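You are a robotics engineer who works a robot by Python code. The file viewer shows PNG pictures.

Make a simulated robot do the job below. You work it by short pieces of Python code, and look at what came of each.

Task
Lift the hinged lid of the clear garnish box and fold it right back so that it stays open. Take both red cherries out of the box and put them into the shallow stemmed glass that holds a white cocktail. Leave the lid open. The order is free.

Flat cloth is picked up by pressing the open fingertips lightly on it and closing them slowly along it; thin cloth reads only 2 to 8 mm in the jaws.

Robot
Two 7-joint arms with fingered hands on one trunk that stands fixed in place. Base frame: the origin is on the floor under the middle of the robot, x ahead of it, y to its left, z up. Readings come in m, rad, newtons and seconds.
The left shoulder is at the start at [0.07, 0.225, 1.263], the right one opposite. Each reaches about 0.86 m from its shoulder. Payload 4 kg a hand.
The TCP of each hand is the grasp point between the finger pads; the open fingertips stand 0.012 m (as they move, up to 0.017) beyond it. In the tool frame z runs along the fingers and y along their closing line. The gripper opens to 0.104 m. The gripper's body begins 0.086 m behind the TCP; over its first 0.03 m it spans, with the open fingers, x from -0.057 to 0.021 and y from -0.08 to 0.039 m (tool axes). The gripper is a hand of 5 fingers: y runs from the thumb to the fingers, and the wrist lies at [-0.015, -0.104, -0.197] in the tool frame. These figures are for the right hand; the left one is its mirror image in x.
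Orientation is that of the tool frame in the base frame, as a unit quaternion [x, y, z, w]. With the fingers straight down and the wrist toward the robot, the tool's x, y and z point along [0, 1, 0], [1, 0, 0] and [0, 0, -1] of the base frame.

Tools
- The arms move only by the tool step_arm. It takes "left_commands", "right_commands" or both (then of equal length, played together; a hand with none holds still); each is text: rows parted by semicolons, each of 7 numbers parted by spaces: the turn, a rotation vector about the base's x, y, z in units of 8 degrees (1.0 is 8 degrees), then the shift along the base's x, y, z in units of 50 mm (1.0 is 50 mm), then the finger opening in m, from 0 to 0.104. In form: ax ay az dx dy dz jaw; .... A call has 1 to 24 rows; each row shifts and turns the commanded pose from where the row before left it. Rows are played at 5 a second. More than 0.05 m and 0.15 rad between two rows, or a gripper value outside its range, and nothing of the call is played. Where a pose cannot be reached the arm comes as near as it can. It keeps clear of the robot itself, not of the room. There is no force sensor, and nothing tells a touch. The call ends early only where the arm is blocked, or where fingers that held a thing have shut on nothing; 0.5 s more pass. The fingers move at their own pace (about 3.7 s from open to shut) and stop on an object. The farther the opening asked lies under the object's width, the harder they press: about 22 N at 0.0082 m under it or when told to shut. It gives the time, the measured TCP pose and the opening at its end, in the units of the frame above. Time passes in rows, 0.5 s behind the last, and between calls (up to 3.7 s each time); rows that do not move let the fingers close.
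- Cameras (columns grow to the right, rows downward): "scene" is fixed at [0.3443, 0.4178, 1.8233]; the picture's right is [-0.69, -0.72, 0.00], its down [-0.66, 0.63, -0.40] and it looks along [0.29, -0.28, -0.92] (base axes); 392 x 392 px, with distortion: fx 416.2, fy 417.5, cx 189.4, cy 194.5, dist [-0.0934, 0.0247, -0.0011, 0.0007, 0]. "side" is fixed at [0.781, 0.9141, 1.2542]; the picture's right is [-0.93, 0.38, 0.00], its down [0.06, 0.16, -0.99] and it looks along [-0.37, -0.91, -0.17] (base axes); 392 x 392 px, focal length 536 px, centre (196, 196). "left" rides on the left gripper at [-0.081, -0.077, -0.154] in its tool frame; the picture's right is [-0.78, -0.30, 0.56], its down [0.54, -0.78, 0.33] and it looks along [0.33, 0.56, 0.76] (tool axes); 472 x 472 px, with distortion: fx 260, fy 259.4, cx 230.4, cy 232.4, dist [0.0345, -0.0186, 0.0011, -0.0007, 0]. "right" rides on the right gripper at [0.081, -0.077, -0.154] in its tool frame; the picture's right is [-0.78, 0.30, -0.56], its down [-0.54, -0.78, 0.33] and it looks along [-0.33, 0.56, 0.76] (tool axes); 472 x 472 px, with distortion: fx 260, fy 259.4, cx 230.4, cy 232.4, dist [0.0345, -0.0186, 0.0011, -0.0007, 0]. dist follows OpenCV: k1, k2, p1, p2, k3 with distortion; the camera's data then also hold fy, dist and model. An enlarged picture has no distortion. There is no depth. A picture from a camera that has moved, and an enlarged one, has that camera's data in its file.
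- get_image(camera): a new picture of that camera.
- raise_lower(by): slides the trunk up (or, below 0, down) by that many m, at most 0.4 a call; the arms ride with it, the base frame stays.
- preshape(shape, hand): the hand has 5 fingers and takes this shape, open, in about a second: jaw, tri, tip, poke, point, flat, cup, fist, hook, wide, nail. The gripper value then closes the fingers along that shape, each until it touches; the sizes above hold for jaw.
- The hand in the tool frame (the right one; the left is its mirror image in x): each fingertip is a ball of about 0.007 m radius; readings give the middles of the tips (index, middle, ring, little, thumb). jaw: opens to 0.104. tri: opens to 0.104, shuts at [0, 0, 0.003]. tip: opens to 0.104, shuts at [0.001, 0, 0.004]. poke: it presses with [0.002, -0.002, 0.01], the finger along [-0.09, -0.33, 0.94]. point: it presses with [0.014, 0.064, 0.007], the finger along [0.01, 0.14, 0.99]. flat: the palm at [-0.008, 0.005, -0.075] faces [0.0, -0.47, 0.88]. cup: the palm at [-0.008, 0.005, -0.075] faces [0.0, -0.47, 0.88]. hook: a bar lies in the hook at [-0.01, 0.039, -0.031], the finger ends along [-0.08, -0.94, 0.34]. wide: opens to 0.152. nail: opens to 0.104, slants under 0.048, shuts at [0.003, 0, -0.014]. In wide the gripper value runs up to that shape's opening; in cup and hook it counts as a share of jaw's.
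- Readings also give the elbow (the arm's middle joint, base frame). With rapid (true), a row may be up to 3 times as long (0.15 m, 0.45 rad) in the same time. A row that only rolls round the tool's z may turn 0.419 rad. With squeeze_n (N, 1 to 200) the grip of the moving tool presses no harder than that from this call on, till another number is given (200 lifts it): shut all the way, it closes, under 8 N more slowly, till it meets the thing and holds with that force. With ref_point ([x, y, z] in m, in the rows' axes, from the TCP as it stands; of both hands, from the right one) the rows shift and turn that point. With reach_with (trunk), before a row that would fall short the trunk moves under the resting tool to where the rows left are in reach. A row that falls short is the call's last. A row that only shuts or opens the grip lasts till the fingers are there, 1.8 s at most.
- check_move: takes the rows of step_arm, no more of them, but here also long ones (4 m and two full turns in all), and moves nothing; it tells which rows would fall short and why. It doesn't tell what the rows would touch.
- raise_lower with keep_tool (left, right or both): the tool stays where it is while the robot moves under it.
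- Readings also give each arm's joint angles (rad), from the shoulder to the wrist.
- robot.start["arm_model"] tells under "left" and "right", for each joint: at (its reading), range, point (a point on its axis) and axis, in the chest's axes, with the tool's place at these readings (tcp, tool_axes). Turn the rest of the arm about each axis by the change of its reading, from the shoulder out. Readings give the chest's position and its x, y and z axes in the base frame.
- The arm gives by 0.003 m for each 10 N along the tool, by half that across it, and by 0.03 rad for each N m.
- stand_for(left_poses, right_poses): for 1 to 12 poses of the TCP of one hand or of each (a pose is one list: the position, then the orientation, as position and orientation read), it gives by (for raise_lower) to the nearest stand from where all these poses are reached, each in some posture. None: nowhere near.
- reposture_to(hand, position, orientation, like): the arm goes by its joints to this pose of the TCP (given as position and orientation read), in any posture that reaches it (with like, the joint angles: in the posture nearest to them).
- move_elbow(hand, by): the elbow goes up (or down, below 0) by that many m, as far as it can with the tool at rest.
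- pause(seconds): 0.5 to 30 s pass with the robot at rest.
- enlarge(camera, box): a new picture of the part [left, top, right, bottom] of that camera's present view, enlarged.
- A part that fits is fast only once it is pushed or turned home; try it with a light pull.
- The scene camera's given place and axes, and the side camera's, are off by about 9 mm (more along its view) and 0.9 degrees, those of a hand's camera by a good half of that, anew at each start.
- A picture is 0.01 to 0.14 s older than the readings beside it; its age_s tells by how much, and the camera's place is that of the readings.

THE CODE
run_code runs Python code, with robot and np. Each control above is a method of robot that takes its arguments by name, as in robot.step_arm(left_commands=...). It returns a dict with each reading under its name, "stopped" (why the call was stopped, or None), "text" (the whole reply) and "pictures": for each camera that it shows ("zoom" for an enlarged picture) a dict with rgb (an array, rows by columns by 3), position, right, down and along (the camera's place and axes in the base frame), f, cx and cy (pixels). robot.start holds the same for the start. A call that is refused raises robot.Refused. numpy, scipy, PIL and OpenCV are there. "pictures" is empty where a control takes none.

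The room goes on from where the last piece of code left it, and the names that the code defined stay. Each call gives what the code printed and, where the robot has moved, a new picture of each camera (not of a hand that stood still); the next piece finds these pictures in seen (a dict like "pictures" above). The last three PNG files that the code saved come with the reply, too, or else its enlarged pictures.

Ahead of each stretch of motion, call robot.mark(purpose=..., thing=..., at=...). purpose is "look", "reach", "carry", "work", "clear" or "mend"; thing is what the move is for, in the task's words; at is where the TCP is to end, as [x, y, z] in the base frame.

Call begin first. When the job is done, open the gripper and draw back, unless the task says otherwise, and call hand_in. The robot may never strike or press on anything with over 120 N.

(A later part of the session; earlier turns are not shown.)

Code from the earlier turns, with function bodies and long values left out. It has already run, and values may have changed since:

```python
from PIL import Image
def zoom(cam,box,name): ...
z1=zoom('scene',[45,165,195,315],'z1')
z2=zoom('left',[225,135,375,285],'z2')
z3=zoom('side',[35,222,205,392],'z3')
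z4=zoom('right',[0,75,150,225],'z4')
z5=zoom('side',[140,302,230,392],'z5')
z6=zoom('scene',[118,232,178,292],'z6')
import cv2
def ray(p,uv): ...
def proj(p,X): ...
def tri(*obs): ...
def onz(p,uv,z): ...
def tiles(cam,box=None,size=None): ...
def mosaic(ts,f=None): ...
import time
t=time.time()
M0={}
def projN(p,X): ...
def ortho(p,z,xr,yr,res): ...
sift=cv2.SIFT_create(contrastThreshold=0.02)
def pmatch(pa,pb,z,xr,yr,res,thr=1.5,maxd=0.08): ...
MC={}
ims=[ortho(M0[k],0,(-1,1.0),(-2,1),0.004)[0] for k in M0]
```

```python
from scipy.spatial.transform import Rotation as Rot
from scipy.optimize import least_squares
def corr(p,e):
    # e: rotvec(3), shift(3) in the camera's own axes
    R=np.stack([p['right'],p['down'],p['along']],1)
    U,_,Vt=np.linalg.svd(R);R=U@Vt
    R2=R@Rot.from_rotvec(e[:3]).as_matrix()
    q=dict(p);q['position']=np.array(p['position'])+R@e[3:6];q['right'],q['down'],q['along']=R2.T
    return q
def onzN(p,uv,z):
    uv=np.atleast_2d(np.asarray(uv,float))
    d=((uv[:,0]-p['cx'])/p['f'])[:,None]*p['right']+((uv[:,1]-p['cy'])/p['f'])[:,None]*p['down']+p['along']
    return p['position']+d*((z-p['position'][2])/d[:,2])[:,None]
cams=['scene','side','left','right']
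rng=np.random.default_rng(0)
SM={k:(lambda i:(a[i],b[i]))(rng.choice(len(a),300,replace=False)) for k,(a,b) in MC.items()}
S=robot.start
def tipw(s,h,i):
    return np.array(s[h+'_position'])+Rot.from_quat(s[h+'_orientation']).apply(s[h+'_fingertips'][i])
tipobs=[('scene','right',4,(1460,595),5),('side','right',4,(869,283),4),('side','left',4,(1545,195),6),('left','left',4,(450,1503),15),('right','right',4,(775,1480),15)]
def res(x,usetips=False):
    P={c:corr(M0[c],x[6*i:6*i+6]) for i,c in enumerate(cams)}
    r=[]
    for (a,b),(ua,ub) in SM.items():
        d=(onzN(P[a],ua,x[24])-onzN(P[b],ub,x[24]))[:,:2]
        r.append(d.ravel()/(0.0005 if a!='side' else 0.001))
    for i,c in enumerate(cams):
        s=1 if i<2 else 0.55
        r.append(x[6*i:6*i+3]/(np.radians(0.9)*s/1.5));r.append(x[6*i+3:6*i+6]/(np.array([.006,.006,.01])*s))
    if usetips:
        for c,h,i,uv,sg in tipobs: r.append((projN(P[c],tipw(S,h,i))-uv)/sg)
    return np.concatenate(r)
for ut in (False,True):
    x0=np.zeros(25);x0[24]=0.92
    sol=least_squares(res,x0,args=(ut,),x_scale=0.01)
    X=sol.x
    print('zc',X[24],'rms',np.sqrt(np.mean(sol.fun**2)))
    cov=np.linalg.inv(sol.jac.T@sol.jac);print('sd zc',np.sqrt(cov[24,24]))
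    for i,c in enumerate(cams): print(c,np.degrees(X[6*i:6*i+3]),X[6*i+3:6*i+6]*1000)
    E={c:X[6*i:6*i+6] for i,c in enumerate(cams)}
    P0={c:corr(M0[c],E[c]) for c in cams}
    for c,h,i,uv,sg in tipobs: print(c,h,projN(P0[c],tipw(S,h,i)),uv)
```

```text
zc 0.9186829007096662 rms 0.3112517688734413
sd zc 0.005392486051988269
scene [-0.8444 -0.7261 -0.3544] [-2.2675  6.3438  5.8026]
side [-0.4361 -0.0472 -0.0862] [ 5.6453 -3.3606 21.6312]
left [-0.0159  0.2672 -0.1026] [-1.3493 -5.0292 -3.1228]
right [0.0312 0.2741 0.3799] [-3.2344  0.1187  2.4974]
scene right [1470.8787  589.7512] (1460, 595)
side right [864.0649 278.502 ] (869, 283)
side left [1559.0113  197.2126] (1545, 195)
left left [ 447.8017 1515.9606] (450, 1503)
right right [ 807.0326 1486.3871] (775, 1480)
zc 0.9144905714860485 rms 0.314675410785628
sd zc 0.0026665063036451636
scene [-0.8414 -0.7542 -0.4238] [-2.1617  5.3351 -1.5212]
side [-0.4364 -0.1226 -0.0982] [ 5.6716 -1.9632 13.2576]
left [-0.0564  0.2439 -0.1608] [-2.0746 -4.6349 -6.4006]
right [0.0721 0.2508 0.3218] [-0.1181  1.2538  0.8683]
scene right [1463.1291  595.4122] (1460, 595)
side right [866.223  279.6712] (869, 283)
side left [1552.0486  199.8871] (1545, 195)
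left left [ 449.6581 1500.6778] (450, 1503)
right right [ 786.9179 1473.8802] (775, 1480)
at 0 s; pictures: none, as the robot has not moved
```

```python
zc=X[24]
sc,sd,le,ri=[P0[c] for c in cams]
def T(n,*o):
    x,r=tri(*o);print(n,x,r*1000);return x
ch1=T('ch1',(sc,(485,902)),(le,(573.5,789)),(ri,(127,546)))
ch2=T('ch2',(sc,(472,969)),(le,(548,849)),(ri,(19,535)))
T('div1 far top',(sc,(490,822)),(le,(577,706)),(ri,(224,510)),(sd,(240,1410)))
T('div1 near top',(sc,(633,973)),(le,(684,861)),(ri,(29,675)),(sd,(643,1341)))
T('div2 far top',(sc,(367,924)),(le,(454,793)),(ri,(24,376)))
T('div2 near top',(sc,(506,1082)),(le,(533,950)),(sd,(750,1474)))
T('hinge right end',(sc,(583,730)),(sd,(193,1294)))
T('lid near right',(sc,(747,866)),(le,(835,757)),(sd,(608,1213)))
T('handle top',(sc,(583,1036)),(le,(609,915)),(sd,(750,1340)))
T('handle top far-left',(sc,(543,1060)),(le,(562,932)),(sd,(758,1377)))
T('handle top near-left',(sc,(556,1076)),(le,(572,950)),(sd,(798,1371)))
T('handle top far-right',(sc,(613,1001)),(le,(645,882)),(sd,(700,1309)))
T('handle top near-right',(sc,(626,1015)),(le,(657,897)),(sd,(738,1303)))
T('glass rim',(sc,(874,725)),(le,(1031,568)),(ri,(458,873)),(sd,(501,998)))
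T('glass liq',(sc,(872,734)),(le,(1031,593)),(ri,(452,885)),(sd,(501,1046)))
T('glass foot',(sc,(863,803)),(le,(1035,700)),(sd,(507,1274)))
for n,uv in [('scale nr',(367,680)),('scale nl',(160,835))]: print(n,onz(sc,uv,zc+0.02))
def grid(p,z,xr,yr,res,step=0.02):
    im=ortho(p,z,xr,yr,res)[0].copy()
    im=np.clip(255*(im/255.)**0.75,0,255).astype(np.uint8)
    for x in np.arange(np.ceil(xr[0]/step)*step,xr[1],step):
        r=int(round((xr[1]-x)/res));cv2.putText(im,'%.2f'%x,(0,r),0,0.4,(0,255,0))
        for y in np.arange(np.ceil(yr[0]/step)*step,yr[1],step):
            c=int(round((yr[1]-y)/res));cv2.drawMarker(im,(c,r),(0,255,0),0,5)
    for y in np.arange(np.ceil(yr[0]/step)*step,yr[1],step):
        c=int(round((yr[1]-y)/res));cv2.putText(im,'%.2f'%y,(c-12,10),0,0.4,(0,255,0))
    return im
Image.fromarray(np.vstack([grid(p,0.968,(0.53,0.73),(0.19,0.51),0.00025) for p in (sc,le)])).save('a.png')
```

```text
ch1 [0.6762 0.3425 0.9274] [0.04   0.1749 0.1381]
ch2 [0.651  0.3737 0.9256] [0.4971 0.2966 0.6888]
div1 far top [0.6982 0.3129 0.9655] [0.7213 0.6265 0.5652 0.7879]
div1 near top [0.5753 0.3118 0.965 ] [1.3515 2.3301 2.3461 1.2126]
div2 far top [0.698  0.4018 0.9655] [0.7102 0.8358 1.1817]
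div2 near top [0.5755 0.4024 0.9656] [0.1506 0.4797 0.6125]
hinge right end [0.7024 0.2376 0.9714] [0.1575 0.1575]
lid near right [0.5682 0.2284 0.9781] [4.764  2.7291 7.1227]
handle top [0.56   0.3568 0.9825] [1.6145 1.0325 1.4863]
handle top far-left [0.5658 0.3811 0.9827] [0.451  0.1533 0.3411]
handle top near-left [0.5541 0.3814 0.9825] [0.9602 0.5498 0.6352]
handle top far-right [0.565  0.3324 0.9825] [0.5463 0.4827 0.1412]
handle top near-right [0.5537 0.332  0.9827] [1.1131 1.279  0.9605]
glass rim [0.5712 0.1319 1.0266] [0.7718 1.9557 2.3332 1.644 ]
glass liq [0.5726 0.1314 1.0081] [1.6996 1.8592 2.2231 0.5519]
glass foot [0.5723 0.1317 0.915 ] [1.5665 1.1329 0.6785]
scale nr [0.8356 0.3046 0.9345]
scale nl [0.8388 0.4572 0.9345]
at 0 s; pictures: a.png
```

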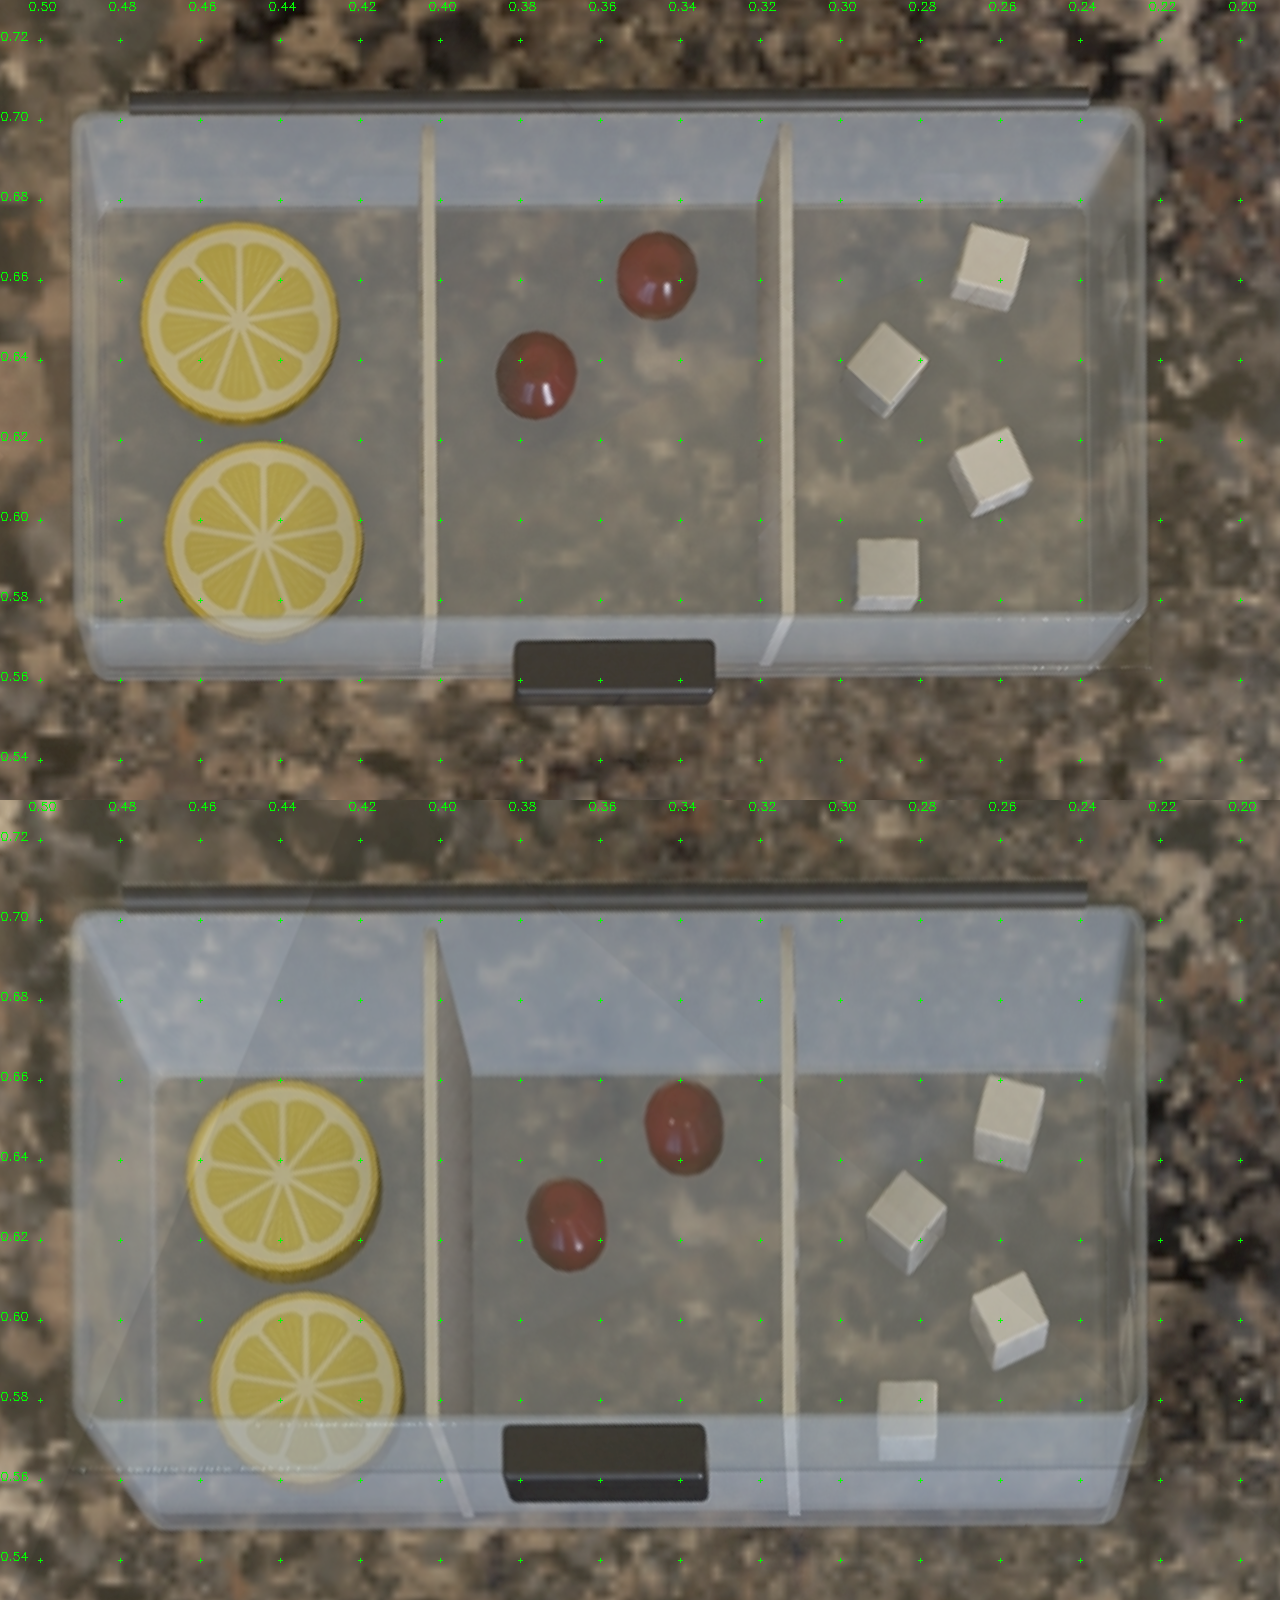

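```python
Rdown=Rot.from_matrix(np.array([[0,1,0],[1,0,0],[0,0,-1]]).T)
def ori(pitch,yaw=0,roll=0):
    # pitch: degrees of tool z below horizontal (90 = straight down); roll about the heading; yaw about base z
    return Rot.from_euler('z',yaw,degrees=True)*Rot.from_euler('x',roll,degrees=True)*Rot.from_euler('y',pitch-90,degrees=True)*Rdown
def rows_from(p0,R0,poses):
    out=[]
    for p,R,g in poses:
        rv=np.degrees((R*R0.inv()).as_rotvec())/8;d=(np.array(p)-p0)/0.05
        out.append(' '.join('%.5f'%v for v in [*rv,*d,g]));p0=np.array(p);R0=R
    return '; '.join(out)
cur=dict(p=np.array(S['left_position']),R=Rot.from_quat(S['left_orientation']),g=0.104)
H=np.array([0.7025,0.355,0.971])
def lidpt(a,r=0.143,n=0.005):
    a=np.radians(a);return H+r*np.array([-np.cos(a),0,np.sin(a)])+n*np.array([np.sin(a),0,np.cos(a)])
ps=[([0.52,0.355,0.99],ori(20),0.04),(lidpt(0),ori(20),0.04)]+[(lidpt(a),ori(20+a*0.65),0.02) for a in range(15,121,15)]
print(robot.check_move(left_commands=rows_from(cur['p'],cur['R'],ps))['text'])
ps2=ps[:-1]+[(lidpt(120),ori(85),.02),(lidpt(135),ori(75),.02),(lidpt(150),ori(65),.02),(lidpt(180),ori(45),.02)]
print(robot.check_move(left_commands=rows_from(cur['p'],cur['R'],ps2))['text'])
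for uv in [(372,1440),(900,925),(1400,470)]: print(onz(sc,uv,zc))
```

```text
left hand would fall short: row 10 (row 10: the arm is stretched; short by 0.006 m and 0.035 rad; no clear posture reaches the last pose from here; it does with the tool turned by [0.367, -0.367, -0.052] rad about the base axes; with reach_with the robot looks for a place from which the rows are in reach)
left fingertips at the last pose, as now bent (base frame): [[0.837, 0.348, 1.081], [0.838, 0.365, 1.079], [0.839, 0.382, 1.083], [0.839, 0.397, 1.102], [0.721, 0.354, 1.098]]
every row is in reach
left fingertips at the last pose, as now bent (base frame): [[0.89, 0.348, 1.004], [0.892, 0.365, 1.004], [0.89, 0.382, 1.008], [0.874, 0.397, 1.019], [0.807, 0.354, 0.922]]
[0.492  0.5729 0.9145]
[0.5013 0.1718 0.9145]
[ 0.4964 -0.2945  0.9145]
at 0 s; pictures: scene, side
```

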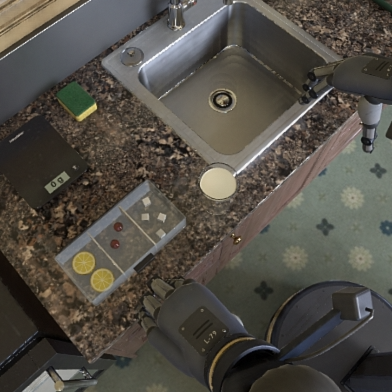

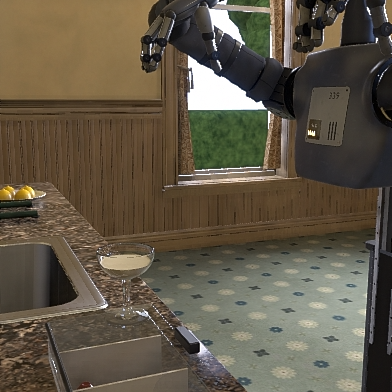

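```python
from scipy.interpolate import CubicSpline, PchipInterpolator
from scipy.spatial.transform import Slerp
def path(wps,v=0.03,w=0.10,n=None,spline=True):
    # flowing path through the waypoints (p,R,g), eased at both ends
    P=np.array([cur['p']]+[np.array(x[0],float) for x in wps]);Rs=[cur['R']]+[x[1] for x in wps];G=[cur['g']]+[x[2] for x in wps]
    d=[max(np.linalg.norm(P[i+1]-P[i])/v,(Rs[i+1]*Rs[i].inv()).magnitude()/w,0.05) for i in range(len(wps))]
    s=np.r_[0,np.cumsum(d)]
    if n is None: n=int(np.ceil(s[-1]+2))
    k=np.arange(n)+0.5;vel=np.minimum(1,np.minimum(k+0.2,n-k+0.2)/2.2);u=np.minimum(np.cumsum(vel)/vel.sum(),1)*s[-1]
    f=PchipInterpolator(s,P) if spline and len(wps)>1 else (lambda t:np.array([np.interp(t,s,P[:,j]) for j in range(3)]))
    sl=Slerp(s,Rot.concatenate(Rs))
    return [(f(t),sl(t),float(np.interp(t,s,G))) for t in u]
log=[]
def play(poses,**kw):
    global last
    r=robot.step_arm(left_commands=rows_from(cur['p'],cur['R'],poses),**kw)
    cur.update(p=np.array(poses[-1][0],float),R=poses[-1][1],g=poses[-1][2])
    last=r;log.append(r)
    print('rows',len(poses),'stopped',r['stopped'],'t',r['time'])
    print('pos',r['left_position'],'err mm',(np.array(r['left_position'])-cur['p'])*1000,'rot err deg',np.degrees((Rot.from_quat(r['left_orientation'])*cur['R'].inv()).as_rotvec()))
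    print('width',r['left_gripper_width'],'tips',r['left_fingertips']);print('q',r['left_joint angles'],'elbow',r['left_elbow'],'chest',r['chest position'])
    return r
pre=np.array([0.525,0.355,0.985])
ps=path([([0.47,0.362,1.08],ori(40),0.055),(pre,ori(20),0.036)],v=0.032,w=0.11)
print(robot.check_move(left_commands=rows_from(cur['p'],cur['R'],ps))['text'])
robot.mark(purpose='reach',thing='hinged lid of the garnish box',at=[0.558,0.355,0.976])
r=robot.preshape(shape='tri',hand='left');print(r['text'])
r=play(ps)
```

```text
left hand would fall short: row 6, 7 (row 6: joint 4 at its end (1 is at the shoulder); short by 0.006 m and 0.017 rad; another posture of the arm reaches the last pose; with reach_with the robot looks for a place from which the rows are in reach)
left fingertips at the last pose, as now bent (base frame): [[0.549, 0.348, 1.038], [0.551, 0.365, 1.038], [0.547, 0.382, 1.041], [0.528, 0.397, 1.044], [0.508, 0.354, 0.928]]
time: 0.9
left_position: [0.3717, 0.3827, 1.3128]
left_orientation: [0.707, 0.707, 0.001, -0.001]
left_gripper_width: 0.1021
left_shape: tri
left_fingertips: [[-0.0088, 0.0577, 0.0027], [0.0086, 0.0593, 0.0039], [0.0248, -0.0086, -0.0502], [0.0368, -0.0081, -0.0555], [-0.0006, -0.0592, 0.0019]]
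left_joint angles: [-0.009, 1.681, 0.859, 2.075, 1.745, -1.705, 0.59]
left_elbow: [0.0799, 0.5512, 1.3121]
right_position: [0.4398, 0.0391, 1.3049]
right_orientation: [0.708, 0.707, 0.0, 0.0]
right_gripper_width: 0.1038
right_shape: jaw
right_fingertips: [[0.0059, 0.0573, 0.0027], [-0.0107, 0.0584, 0.0044], [-0.0283, 0.0588, 0.0005], [-0.0427, 0.0569, -0.0201], [-0.0003, -0.0594, 0.0022]]
right_joint angles: [2.072, 0.215, -1.316, 1.777, -1.667, 1.817, -1.609]
right_elbow: [0.3528, -0.2749, 1.4223]
trunk travel left (down, up): [-0.758, 0.182]
chest position: [0.0005, 0.0008, 1.263]
chest axes: [[1.0, 0.0, -0.0001], [0.0, 1.0, -0.0002], [0.0001, 0.0002, 1.0]]
rows 14 stopped None t 2.8
pos [0.431, 0.3696, 1.1725] err mm [-94.   14.6 187.5] rot err deg [-0.183  40.3355 -0.0271]
width 0.0713 tips [[-0.0088, 0.0428, 0.0043], [0.0085, 0.042, 0.0039], [0.0245, -0.0063, -0.0563], [0.036, -0.0083, -0.0622], [-0.0002, -0.0434, 0.0026]]
q [-0.199, 0.932, 0.733, 2.512, 0.939, -1.302, 0.445] elbow [0.0473, 0.4962, 1.0741] chest [0.0006, 0.0008, 1.2625]
at 3 s; pictures: scene, left, side
```

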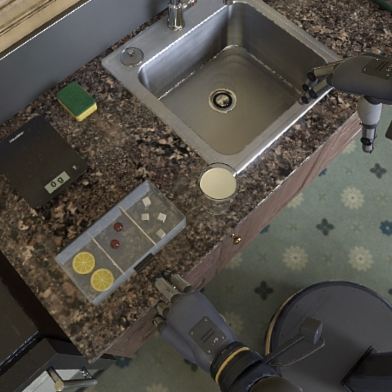

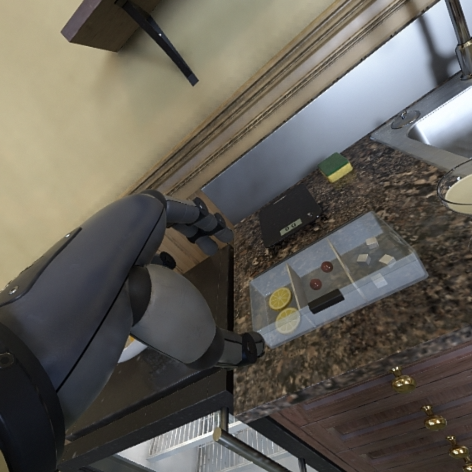

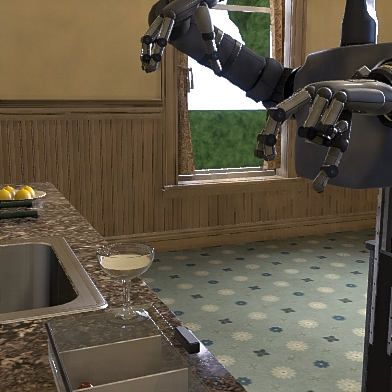

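```python
print(last['text'][:600]); print(last['text'][-500:])
def sync(r=None):
    r=r or last
    cur.update(p=np.array(r['left_position']),R=Rot.from_quat(r['left_orientation']),g=r['left_gripper_width'])
sync();S1=last
M1={'left':mosaic(tiles('left',[150,90,472,412])),'side':mosaic(tiles('side',[245,65,392,205],66))}
Image.fromarray(M1['left']['rgb']).save('m1_left.png');Image.fromarray(np.clip(255*(M1['side']['rgb']/255.)**0.6,0,255).astype(np.uint8)).save('m1_side.png')
ps=path([([0.495,0.36,1.08],ori(40),0.052),(pre,ori(20),0.036)],v=0.032,w=0.11)
print(robot.check_move(left_commands=rows_from(cur['p'],cur['R'],ps))['text'])
```

```text
time: 2.8
left_position: [0.431, 0.3696, 1.1725]
left_orientation: [0.683, 0.684, 0.18, 0.182]
left_gripper_width: 0.0713
left_shape: tri
left_fingertips: [[-0.0088, 0.0428, 0.0043], [0.0085, 0.042, 0.0039], [0.0245, -0.0063, -0.0563], [0.036, -0.0083, -0.0622], [-0.0002, -0.0434, 0.0026]]
left_joint angles: [-0.199, 0.932, 0.733, 2.512, 0.939, -1.302, 0.445]
left_elbow: [0.0473, 0.4962, 1.0741]
left hand out of reach, approached as far as the arm can: row 7 (row 7: joint 4 at its end (1 is at the shoulder); short by 0.031 m and 0.105 rad)
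right_position: [0.4401, 0.0394, 1.3047]
right_orienta
ape: jaw
right_fingertips: [[0.0059, 0.0573, 0.0027], [-0.0107, 0.0584, 0.0044], [-0.0283, 0.0588, 0.0005], [-0.0427, 0.0569, -0.0201], [-0.0003, -0.0594, 0.0022]]
right_joint angles: [2.073, 0.213, -1.316, 1.773, -1.667, 1.817, -1.611]
right_elbow: [0.3528, -0.2749, 1.4223]
left joints allow a turn about the tool's z of: [3.84, 0.0]
trunk travel left (down, up): [-0.758, 0.182]
chest position: [0.0006, 0.0008, 1.2625]
chest axes: [[1.0, 0.0, -0.0002], [0.0, 1.0, -0.0001], [0.0002, 0.0001, 1.0]]
every row is in reach
left fingertips at the last pose, as now bent (base frame): [[0.542, 0.347, 1.024], [0.542, 0.365, 1.023], [0.469, 0.381, 0.997], [0.463, 0.393, 0.998], [0.512, 0.356, 0.943]]
at 3 s; pictures: scene, side, m1_left.png, m1_side.png
```

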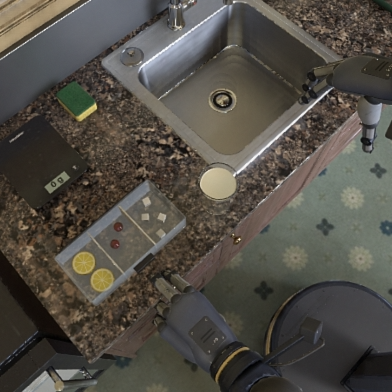

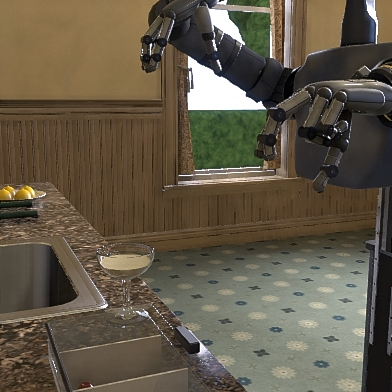

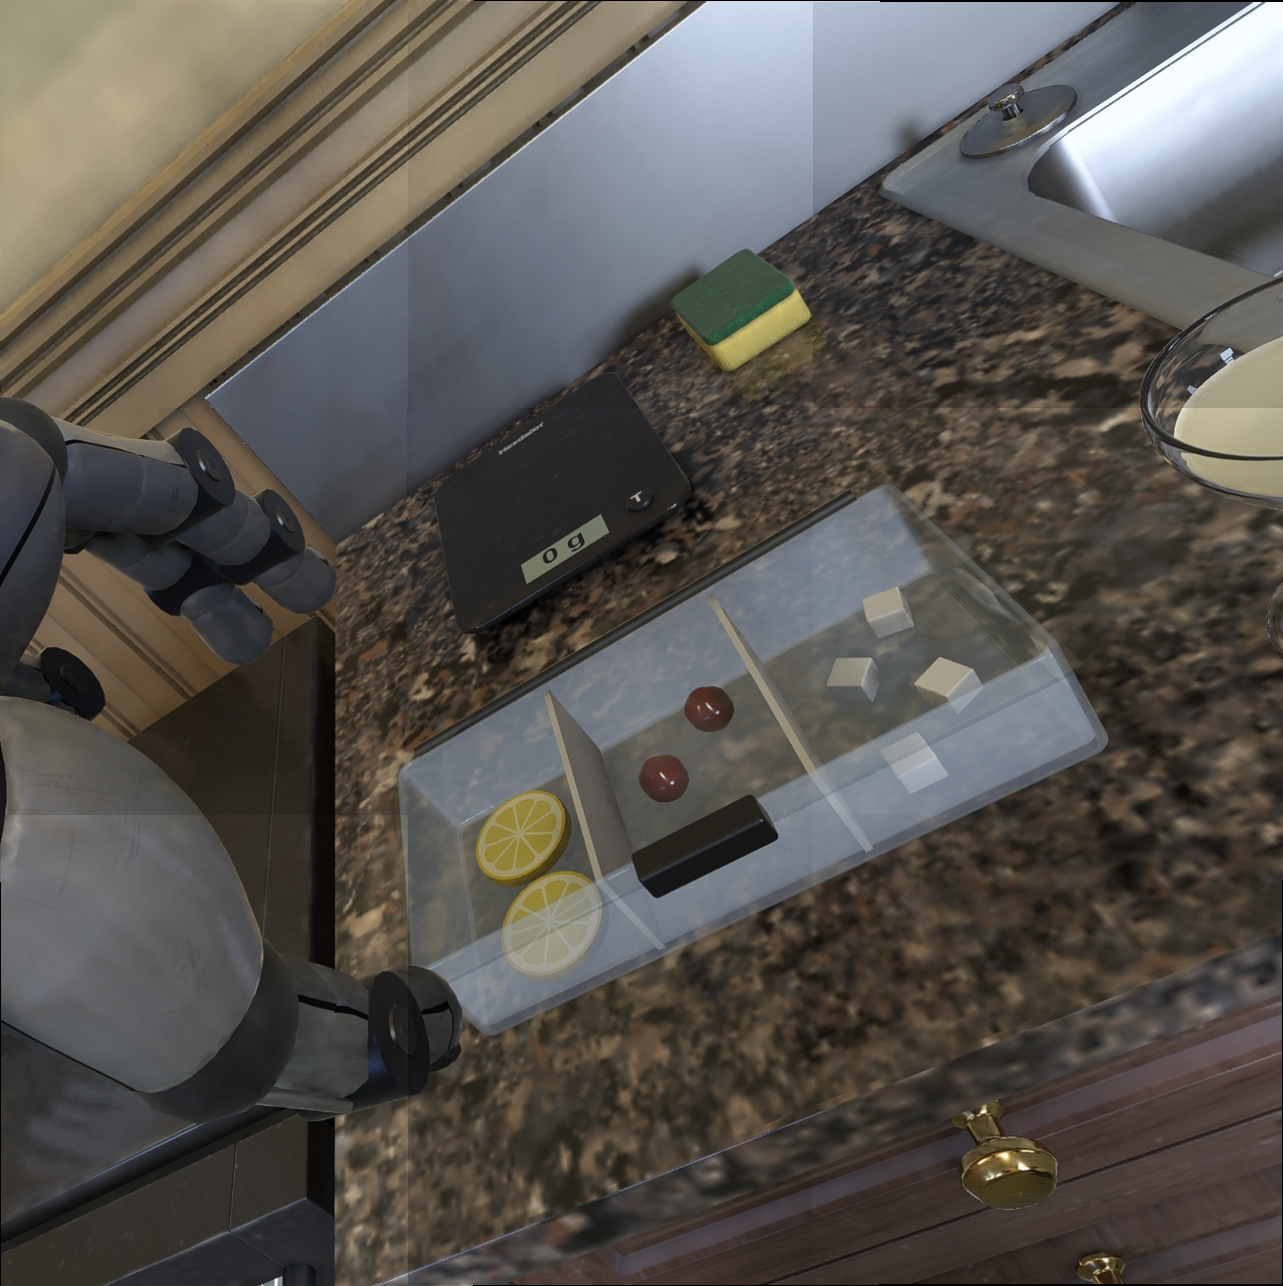

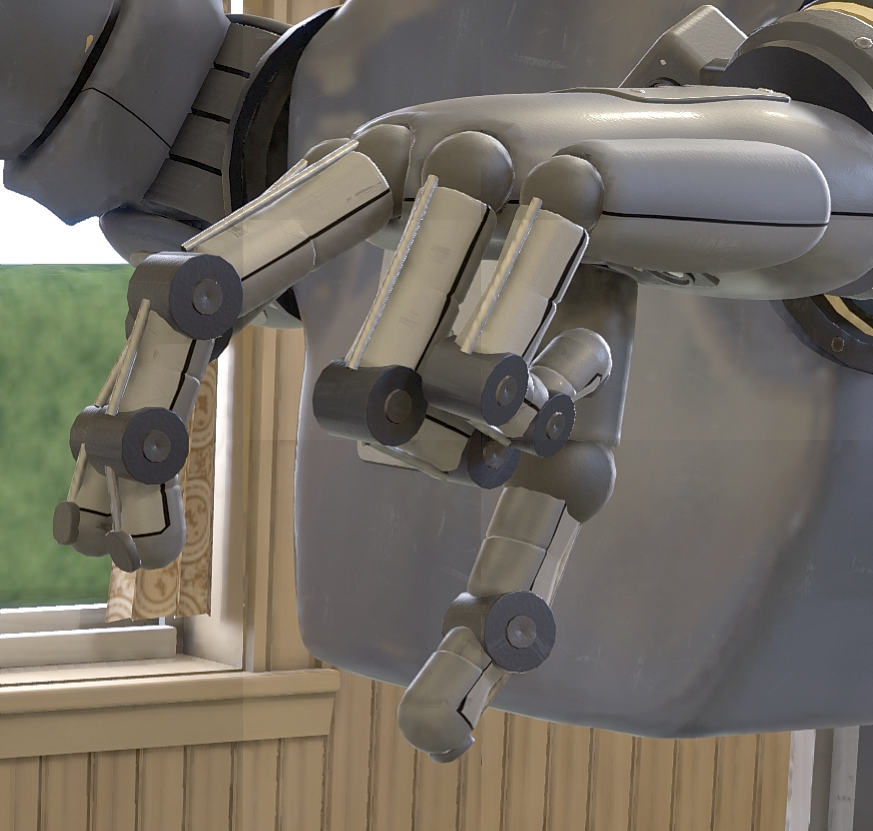

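```python
def go(poses,**kw):
    t=robot.check_move(left_commands=rows_from(cur['p'],cur['R'],poses))['text']
    if 'every row is in reach' not in t:
        print('NOT PLAYED:',t);return None
    r=play(poses,**kw)
    for l in r['text'].split('\n'):
        if not l.startswith(('left_','right_','time','trunk','chest')): print('>>',l)
    return r
robot.mark(purpose='reach',thing='hinged lid of the garnish box',at=[0.558,0.355,0.976])
S2=go(ps)
```

```text
rows 9 stopped None t 5.1
pos [0.5223, 0.3576, 0.9857] err mm [-2.7  2.6  0.7] rot err deg [ 0.2325 -0.1235 -0.332 ]
width 0.0358 tips [[-0.0094, 0.0239, 0.0043], [0.0089, 0.0237, 0.003], [0.0245, -0.0063, -0.0563], [0.036, -0.0083, -0.0622], [-0.0004, -0.0251, 0.0029]]
q [-0.33, 0.426, 0.14, 1.868, 0.426, 0.304, 0.019] elbow [-0.0074, 0.3631, 0.9702] chest [0.0006, 0.0007, 1.2625]
>> left joints allow a turn about the tool's z of: [1.92, -0.698]
at 5 s; pictures: scene, left, side
```

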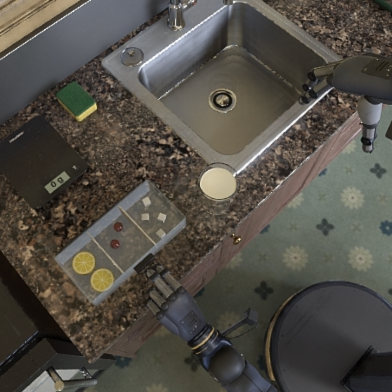

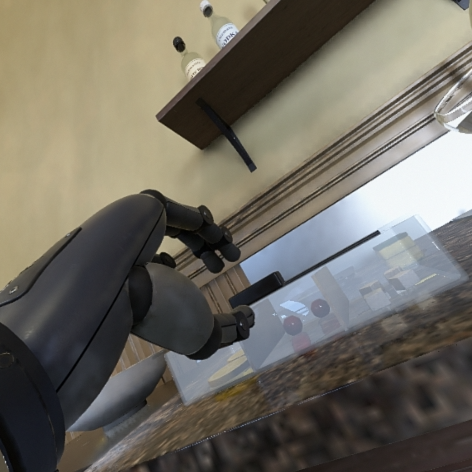

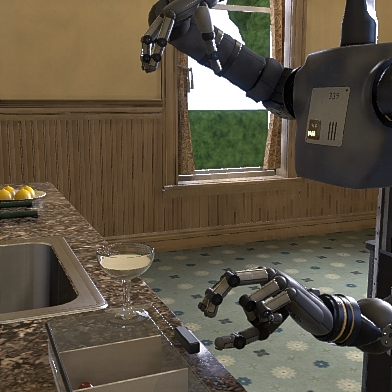

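```python
M2={'left':mosaic(tiles('left',[150,150,472,472])),'side':mosaic(tiles('side',[160,250,345,375],66)),'scene':mosaic(tiles('scene',[120,235,245,360],66))}
def bright(im,g=0.6): return np.clip(255*(im/255.)**g,0,255).astype(np.uint8)
def overlay(p,s,pts=(),g=0.6):
    im=bright(p['rgb'],g).copy()
    for X,rad in [(tipw(s,'left',i),0.007) for i in (0,1,4)]+list(pts):
        uv=projN(p,X);r=p['f']*rad/((X-p['position'])@p['along'])
        cv2.circle(im,tuple(np.round(uv*16).astype(int)),int(r*16),(0,255,0),1,cv2.LINE_AA,4)
    return im
for c in M2:
    Image.fromarray(overlay(corr(M2[c],E[c]),S2,[(ch1,.0105),(ch2,.0105)])).save('m2_%s.png'%c)
```

```text
at 5 s; pictures: m2_left.png, m2_side.png, m2_scene.png
```

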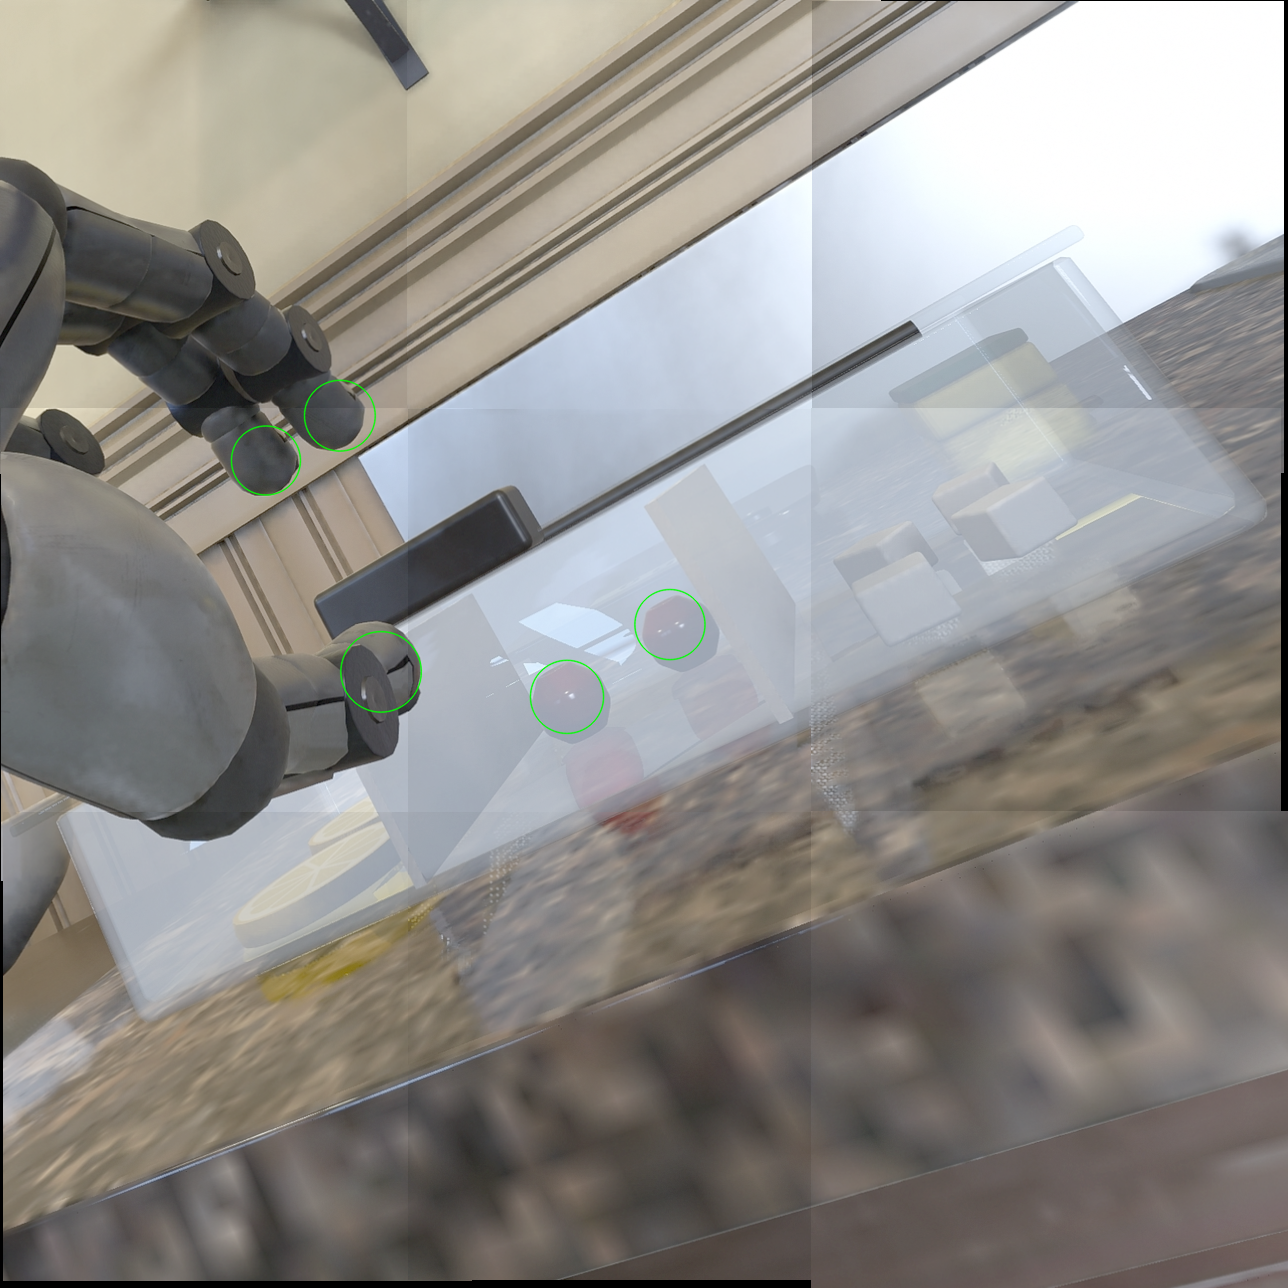

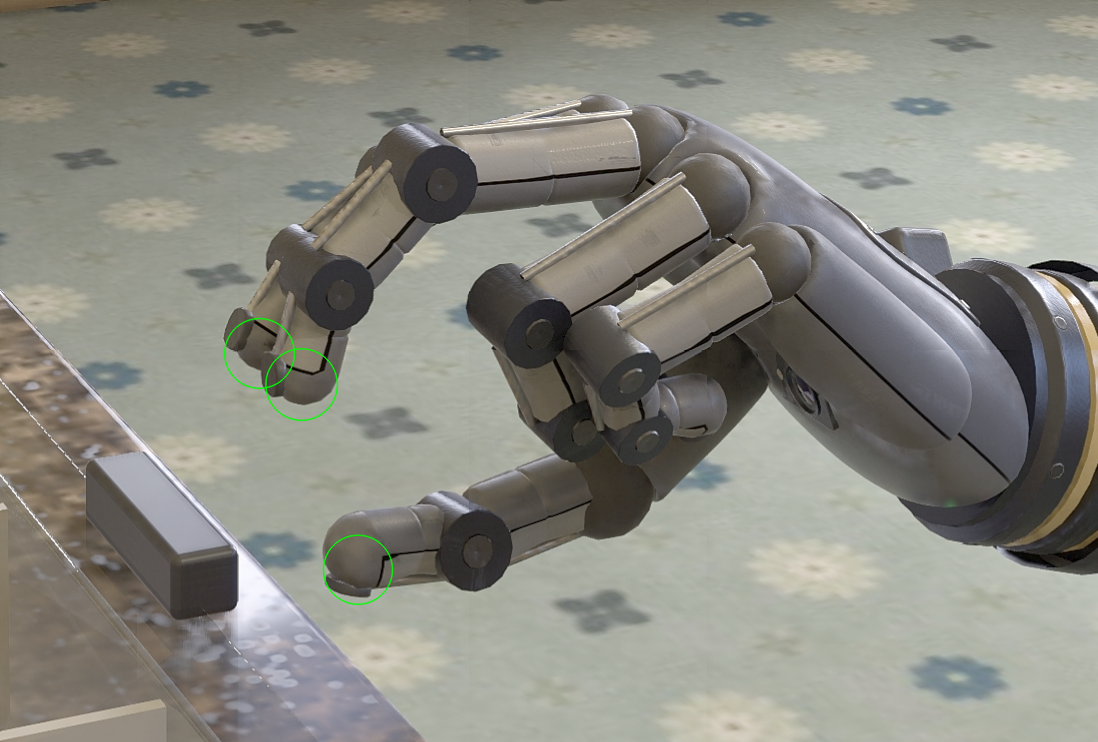

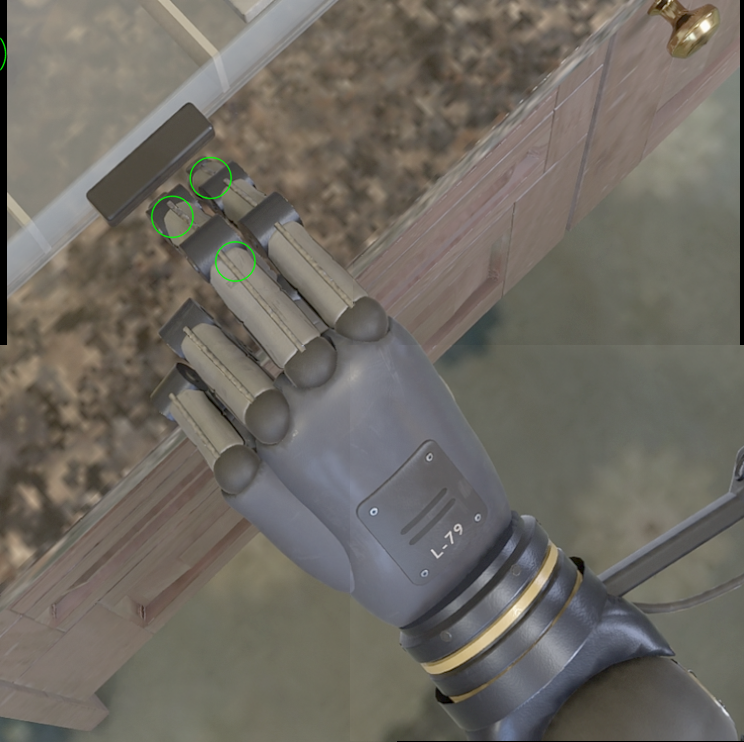

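```python
V={('scene',0):M0['scene'],('side',0):M0['side'],('left',0):M0['left'],('right',0):M0['right'],('left',1):M1['left'],('side',1):M1['side'],('left',2):M2['left'],('side',2):M2['side']}
ST={0:S,1:S1,2:S2}
PM={((a,0),(b,0)):(u[:120],v[:120]) for (a,b),(u,v) in SM.items()}
def addmatch(k,ref=('scene',0),xr=(0.5,1.1),yr=(0,0.6)):
    a,b=pmatch(V[ref],V[k],0.915,xr,yr,0.0007)
    i=rng.choice(len(a),min(len(a),120),replace=False);PM[ref,k]=(a[i],b[i])
addmatch(('left',1))
TO=[(('scene',0),'right',4,(1460,595),.002),(('side',0),'right',4,(869,283),.002),(('side',0),'left',4,(1545,195),.002),(('left',0),'left',4,(450,1503),.002),(('right',0),'right',4,(775,1480),.002),
(('side',2),'left',4,(358,555),.001),(('side',2),'left',1,(303,373),.001),(('side',2),'left',0,(262,340),.001),
(('left',2),'left',0,(332,418),.001),(('left',2),'left',1,(264,462),.001),(('left',2),'left',4,(377,667),.001),
(('side',1),'left',4,(438,715),.001),(('side',1),'left',1,(150,537),.001),(('side',1),'left',0,(95,525),.0015),
(('left',1),'left',0,(303,581),.001),(('left',1),'left',1,(239,630),.001),(('left',1),'left',4,(418,1010),.0015)]
PT={'ch1':{('scene',0):(485,902),('left',0):(573.5,789),('right',0):(127,546),('left',1):(709,708.5),('left',2):(680,633)},
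'ch2':{('scene',0):(472,969),('left',0):(548,849),('right',0):(19,535),('left',1):(664,777.5),('left',2):(571,703)},
'd1f':{('scene',0):(490,822),('left',0):(577,706),('right',0):(224,510),('left',1):(712,597)},
'd2f':{('scene',0):(367,924),('left',0):(454,793),('right',0):(24,376),('left',1):(548,691)},
'hr':{('scene',0):(583,730),('side',0):(193,1294),('left',1):(855,496),('left',2):(917,327)},
'T':{('scene',0):(316,672),('left',0):(478,583),('right',0):(388,374),('left',1):(638,497)}}
def runBA():
    global E,zc,PV,PX,EV
    lv=[k for k in V if k[0]=='left'];names=list(PT)
    def unpack(x):
        E={c:x[6*i:6*i+6] for i,c in enumerate(cams)}
        ev={k:x[25+6*i:31+6*i] for i,k in enumerate(lv)}
        P={k:corr(V[k],E[k[0]]+ev.get(k,0)) for k in V}
        return E,ev,P,dict(zip(names,x[25+6*len(lv):].reshape(-1,3)))
    def pe(p,X,uv): return (projN(p,X)-uv)*((X-p['position'])@p['along'])/p['f']
    def f(x):
        E,ev,P,pts=unpack(x);r=[]
        for (a,b),(ua,ub) in PM.items():
            r.append((onzN(P[a],ua,x[24])-onzN(P[b],ub,x[24]))[:,:2].ravel()/(0.0004 if a[0]!='side' else 0.001))
        for i,c in enumerate(cams):
            s=1 if i<2 else 0.55
            r.append(E[c][:3]/(np.radians(0.9)*s/1.5));r.append(E[c][3:]/(np.array([.006,.006,.01])*s))
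        for k in lv: r.append(ev[k]/np.array([.002]*3+[.0006]*3))
        for k,h,i,uv,sg in TO: r.append(pe(P[k],tipw(ST[k[1]],h,i),uv)/sg)
        for n in names:
            for k,uv in PT[n].items(): r.append(pe(P[k],pts[n],uv)/0.0007)
        return np.concatenate(r)
    x0=np.r_[np.concatenate([E[c] for c in cams]),zc,np.zeros(6*len(lv)),np.concatenate([tri(*[(corr(V[k],E[k[0]]),uv) for k,uv in PT[n].items()])[0] for n in names])]
    sol=least_squares(f,x0,x_scale=0.01,loss='soft_l1')
    E,EV,PV,PX=unpack(sol.x);zc=sol.x[24]
    print('zc',zc,'rms',np.sqrt(np.mean(sol.fun**2)))
    for c in cams: print(c,np.degrees(E[c][:3]),E[c][3:]*1000)
    for k in lv: print(k,np.degrees(EV[k][:3]),EV[k][3:]*1000)
    print('tips',[np.round(pe(PV[k],tipw(ST[k[1]],h,i),uv)*1000,1).tolist() for k,h,i,uv,sg in TO])
    for n in names: print(n,PX[n],[round(np.linalg.norm(pe(PV[k],PX[n],uv))*1000,1) for k,uv in PT[n].items()])
runBA()
sc,sd,le,ri=[PV[c,0] for c in cams]
T('handle top far-left',(sc,(543,1060)),(le,(562,932)),(sd,(758,1377)))
T('handle top near-left',(sc,(556,1076)),(le,(572,950)),(sd,(798,1371)),(PV['left',2],(313,600)))
T('handle top near-right',(sc,(626,1015)),(le,(657,897)),(sd,(738,1303)),(PV['left',2],(503,486)))
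T('handle bot near-right',(PV['left',1],(778,838)),(PV['left',2],(530,549)),(le,(661,909)))
T('handle bot near-left',(PV['left',1],(657,899)),(PV['side',2],(239,610)))
T('lid near right',(PV['left',2],(1080,232)),(sd,(608,1213)))
T('glass rim',(sc,(874,725)),(le,(1031,568)),(ri,(458,873)),(sd,(501,998)))
```

```text
3160 3049 mean shift mm [-31.3366  12.7387]
zc 0.9111325382594122 rms 0.4003516226762115
scene [-0.8162 -0.7148 -0.3926] [-2.1661  4.941  -1.9766]
side [-0.4374 -0.0979 -0.0868] [ 4.207   0.0937 11.3404]
left [-0.0147  0.2354 -0.1176] [-1.0383 -4.4872 -6.1785]
right [0.04   0.2705 0.3404] [1.0151 2.539  2.1022]
('left', 0) [-0.0141  0.0355 -0.0155] [ 0.274  -0.3178 -0.031 ]
('left', 1) [-0.0218  0.0174  0.0288] [-0.2018  0.366  -0.0337]
('left', 2) [ 0.0352 -0.0289 -0.0266] [-0.0917 -0.122   0.0158]
tips [[0.4, 0.7], [-0.2, -3.1], [2.5, -0.1], [-1.4, 0.0], [0.4, -1.6], [1.0, 0.3], [0.8, -0.3], [0.6, 0.1], [0.7, -0.3], [-0.5, -0.1], [-0.2, 1.1], [-0.4, 0.4], [-1.7, -0.6], [-0.5, -0.1], [0.8, -0.2], [1.0, -0.9], [-0.7, 1.5]]
ch1 [0.6779 0.3411 0.9239] [np.float64(0.1), np.float64(0.1), np.float64(0.4), np.float64(0.3), np.float64(0.3)]
ch2 [0.652  0.3725 0.9234] [np.float64(0.4), np.float64(0.4), np.float64(1.2), np.float64(0.4), np.float64(0.5)]
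d1f [0.6995 0.3115 0.9624] [np.float64(0.4), np.float64(0.3), np.float64(0.9), np.float64(0.1)]
d2f [0.6996 0.4007 0.9626] [np.float64(0.8), np.float64(0.9), np.float64(1.1), np.float64(0.2)]
hr [0.7041 0.2364 0.9679] [np.float64(0.5), np.float64(0.6), np.float64(0.8), np.float64(0.4)]
T [0.8641 0.3226 0.932 ] [np.float64(0.4), np.float64(0.2), np.float64(0.6), np.float64(0.2)]
handle top far-left [0.5669 0.3801 0.9797] [0.4876 0.1469 0.4112]
handle top near-left [0.555  0.3807 0.9795] [1.086  0.7364 0.5307 0.716 ]
handle top near-right [0.5546 0.331  0.9798] [1.0661 1.4346 0.9608 0.2452]
handle bot near-right [0.5549 0.3323 0.9667] [0.5468 0.6843 0.508 ]
handle bot near-left [0.5537 0.3804 0.9673] [0.2984 0.2984]
lid near right [0.5607 0.2217 0.9686] [0.5481 0.5481]
glass rim [0.5721 0.1298 1.0238] [0.8086 1.9633 2.3017 1.6283]
at 5 s; pictures: none, as the robot has not moved
```

```python
sync(S2);cur['g']=0.036
H=np.array([0.704,0.356,0.968])
def lidpose(a,g=0.018,r=0.138,n=0.006,pitch=None):
    R=ori(20+0.65*a if pitch is None else pitch)
    return (lidpt(a,r,n)-R.apply([0,0,0.003]),R,g)
p,R,g=lidpose(0);print(p)
robot.mark(purpose='reach',thing='hinged lid of the garnish box',at=p.round(4).tolist())
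ps=path([(p,R,0.032)],v=0.014)+[(p,R,0.018)]
S3=go(ps)
z=robot.enlarge(camera='side',box=[150,295,230,375])['pictures']['zoom'];Image.fromarray(cv2.resize(bright(z['rgb']),None,fx=2,fy=2)).save('a.png')
z=robot.enlarge(camera='left',box=[170,220,300,350])['pictures']['zoom'];Image.fromarray(bright(z['rgb'])).save('b.png')
```

```text
[0.5632 0.356  0.975 ]
rows 7 stopped None t 8.1
pos [0.5642, 0.3553, 0.9747] err mm [ 1.0191 -0.7    -0.3261] rot err deg [ 0.1725 -0.077   0.3186]
width 0.0176 tips [[-0.0092, 0.0156, 0.004], [0.009, 0.0164, 0.004], [0.0245, -0.0063, -0.0563], [0.0357, -0.0079, -0.0624], [-0.0001, -0.0154, 0.0031]]
q [-0.187, 0.41, 0.082, 1.74, 0.407, 0.3, 0.007] elbow [0.0313, 0.3575, 0.9648] chest [0.0006, 0.0008, 1.2625]
>> left joints allow a turn about the tool's z of: [4.014, -0.698]
at 8 s; pictures: scene, left, side, a.png, b.png
```

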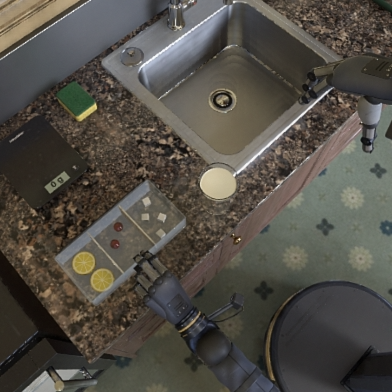

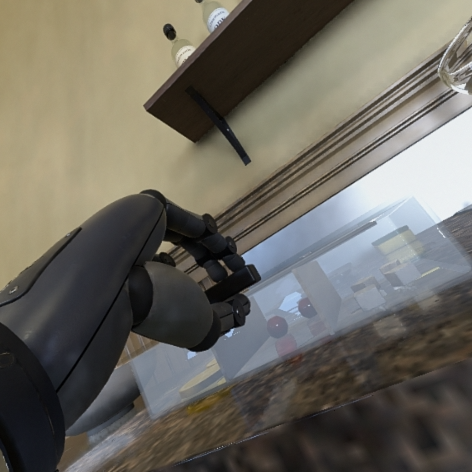

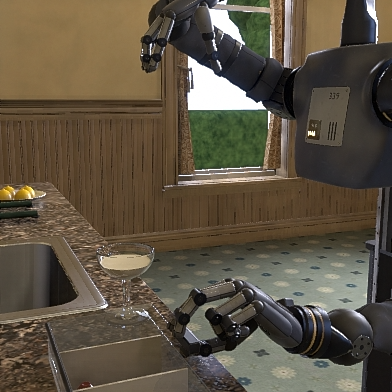

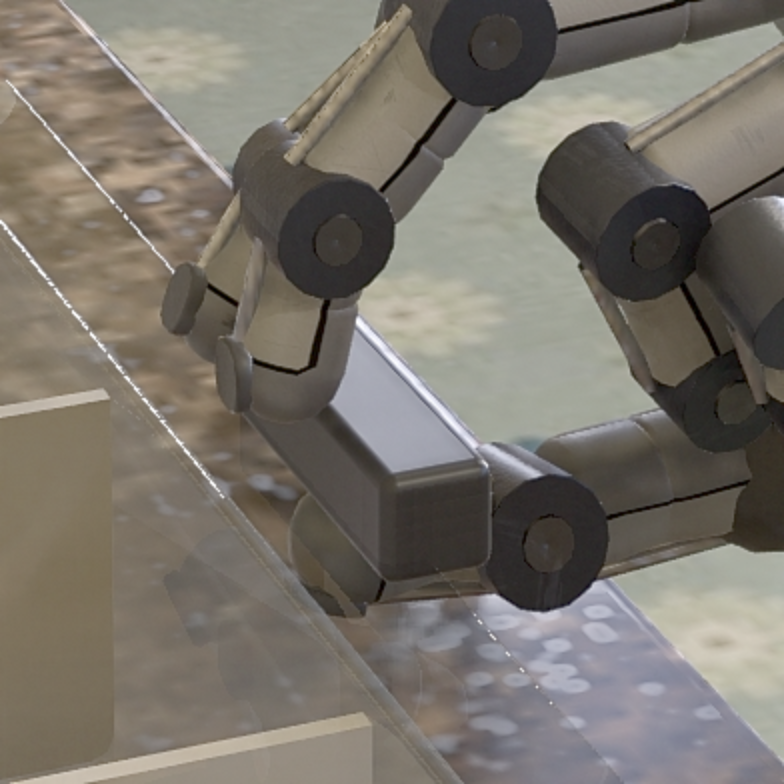

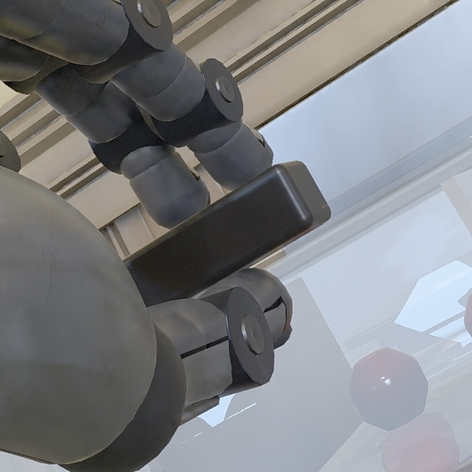

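```python
def ease(a0,a1,n):
    k=np.arange(n)+0.5;vel=np.minimum(1,np.minimum(k+0.2,n-k+0.2)/2.2);return a0+(a1-a0)*np.cumsum(vel)/vel.sum()
robot.mark(purpose='work',thing='hinged lid of the garnish box',at=lidpose(96)[0].round(4).tolist())
S4=go([lidpose(a) for a in ease(0,60,12)])
def snap(cam,box,name,pts=(),s=None,k=2,g=0.6):
    z=robot.enlarge(camera=cam,box=[int(b) for b in box])['pictures']['zoom']
    q={a:z[a] for a in('position','right','down','along')}
    q.update(f=z['f']*k,cx=z['cx']*k-0.5,cy=z['cy']*k-0.5,rgb=cv2.resize(z['rgb'],None,fx=k,fy=k,interpolation=cv2.INTER_CUBIC))
    q=corr(q,E[cam])
    Image.fromarray(overlay(q,s or last,pts,g)).save(name+'.png');return q
ch1,ch2=PX['ch1'],PX['ch2']
ref=[(ch1,.0105),(ch2,.0105),(PX['d1f'],.002),(PX['d2f'],.002),(PX['hr'],.002)]
a=snap('side',[30,212,210,392],'a',ref);b=snap('left',[170,220,300,350],'b');c=snap('scene',[45,165,195,315],'c',ref)
```

```text
rows 12 stopped None t 11.0
pos [0.6402, 0.3554, 1.0903] err mm [ 1.549 -0.6   -2.783] rot err deg [-0.065   0.1557  0.2343]
width 0.0166 tips [[-0.0091, 0.0155, 0.0037], [0.009, 0.0164, 0.004], [0.0248, -0.0071, -0.0551], [0.0357, -0.0079, -0.0624], [0.0, -0.017, 0.0027]]
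q [0.435, 0.548, 0.042, 1.883, 0.469, -1.115, 0.145] elbow [0.2053, 0.3959, 1.0162] chest [0.0006, 0.0008, 1.2625]
>> left joints allow a turn about the tool's z of: [3.491, -3.84]
at 11 s; pictures: scene, left, side, a.png, b.png, c.png
```

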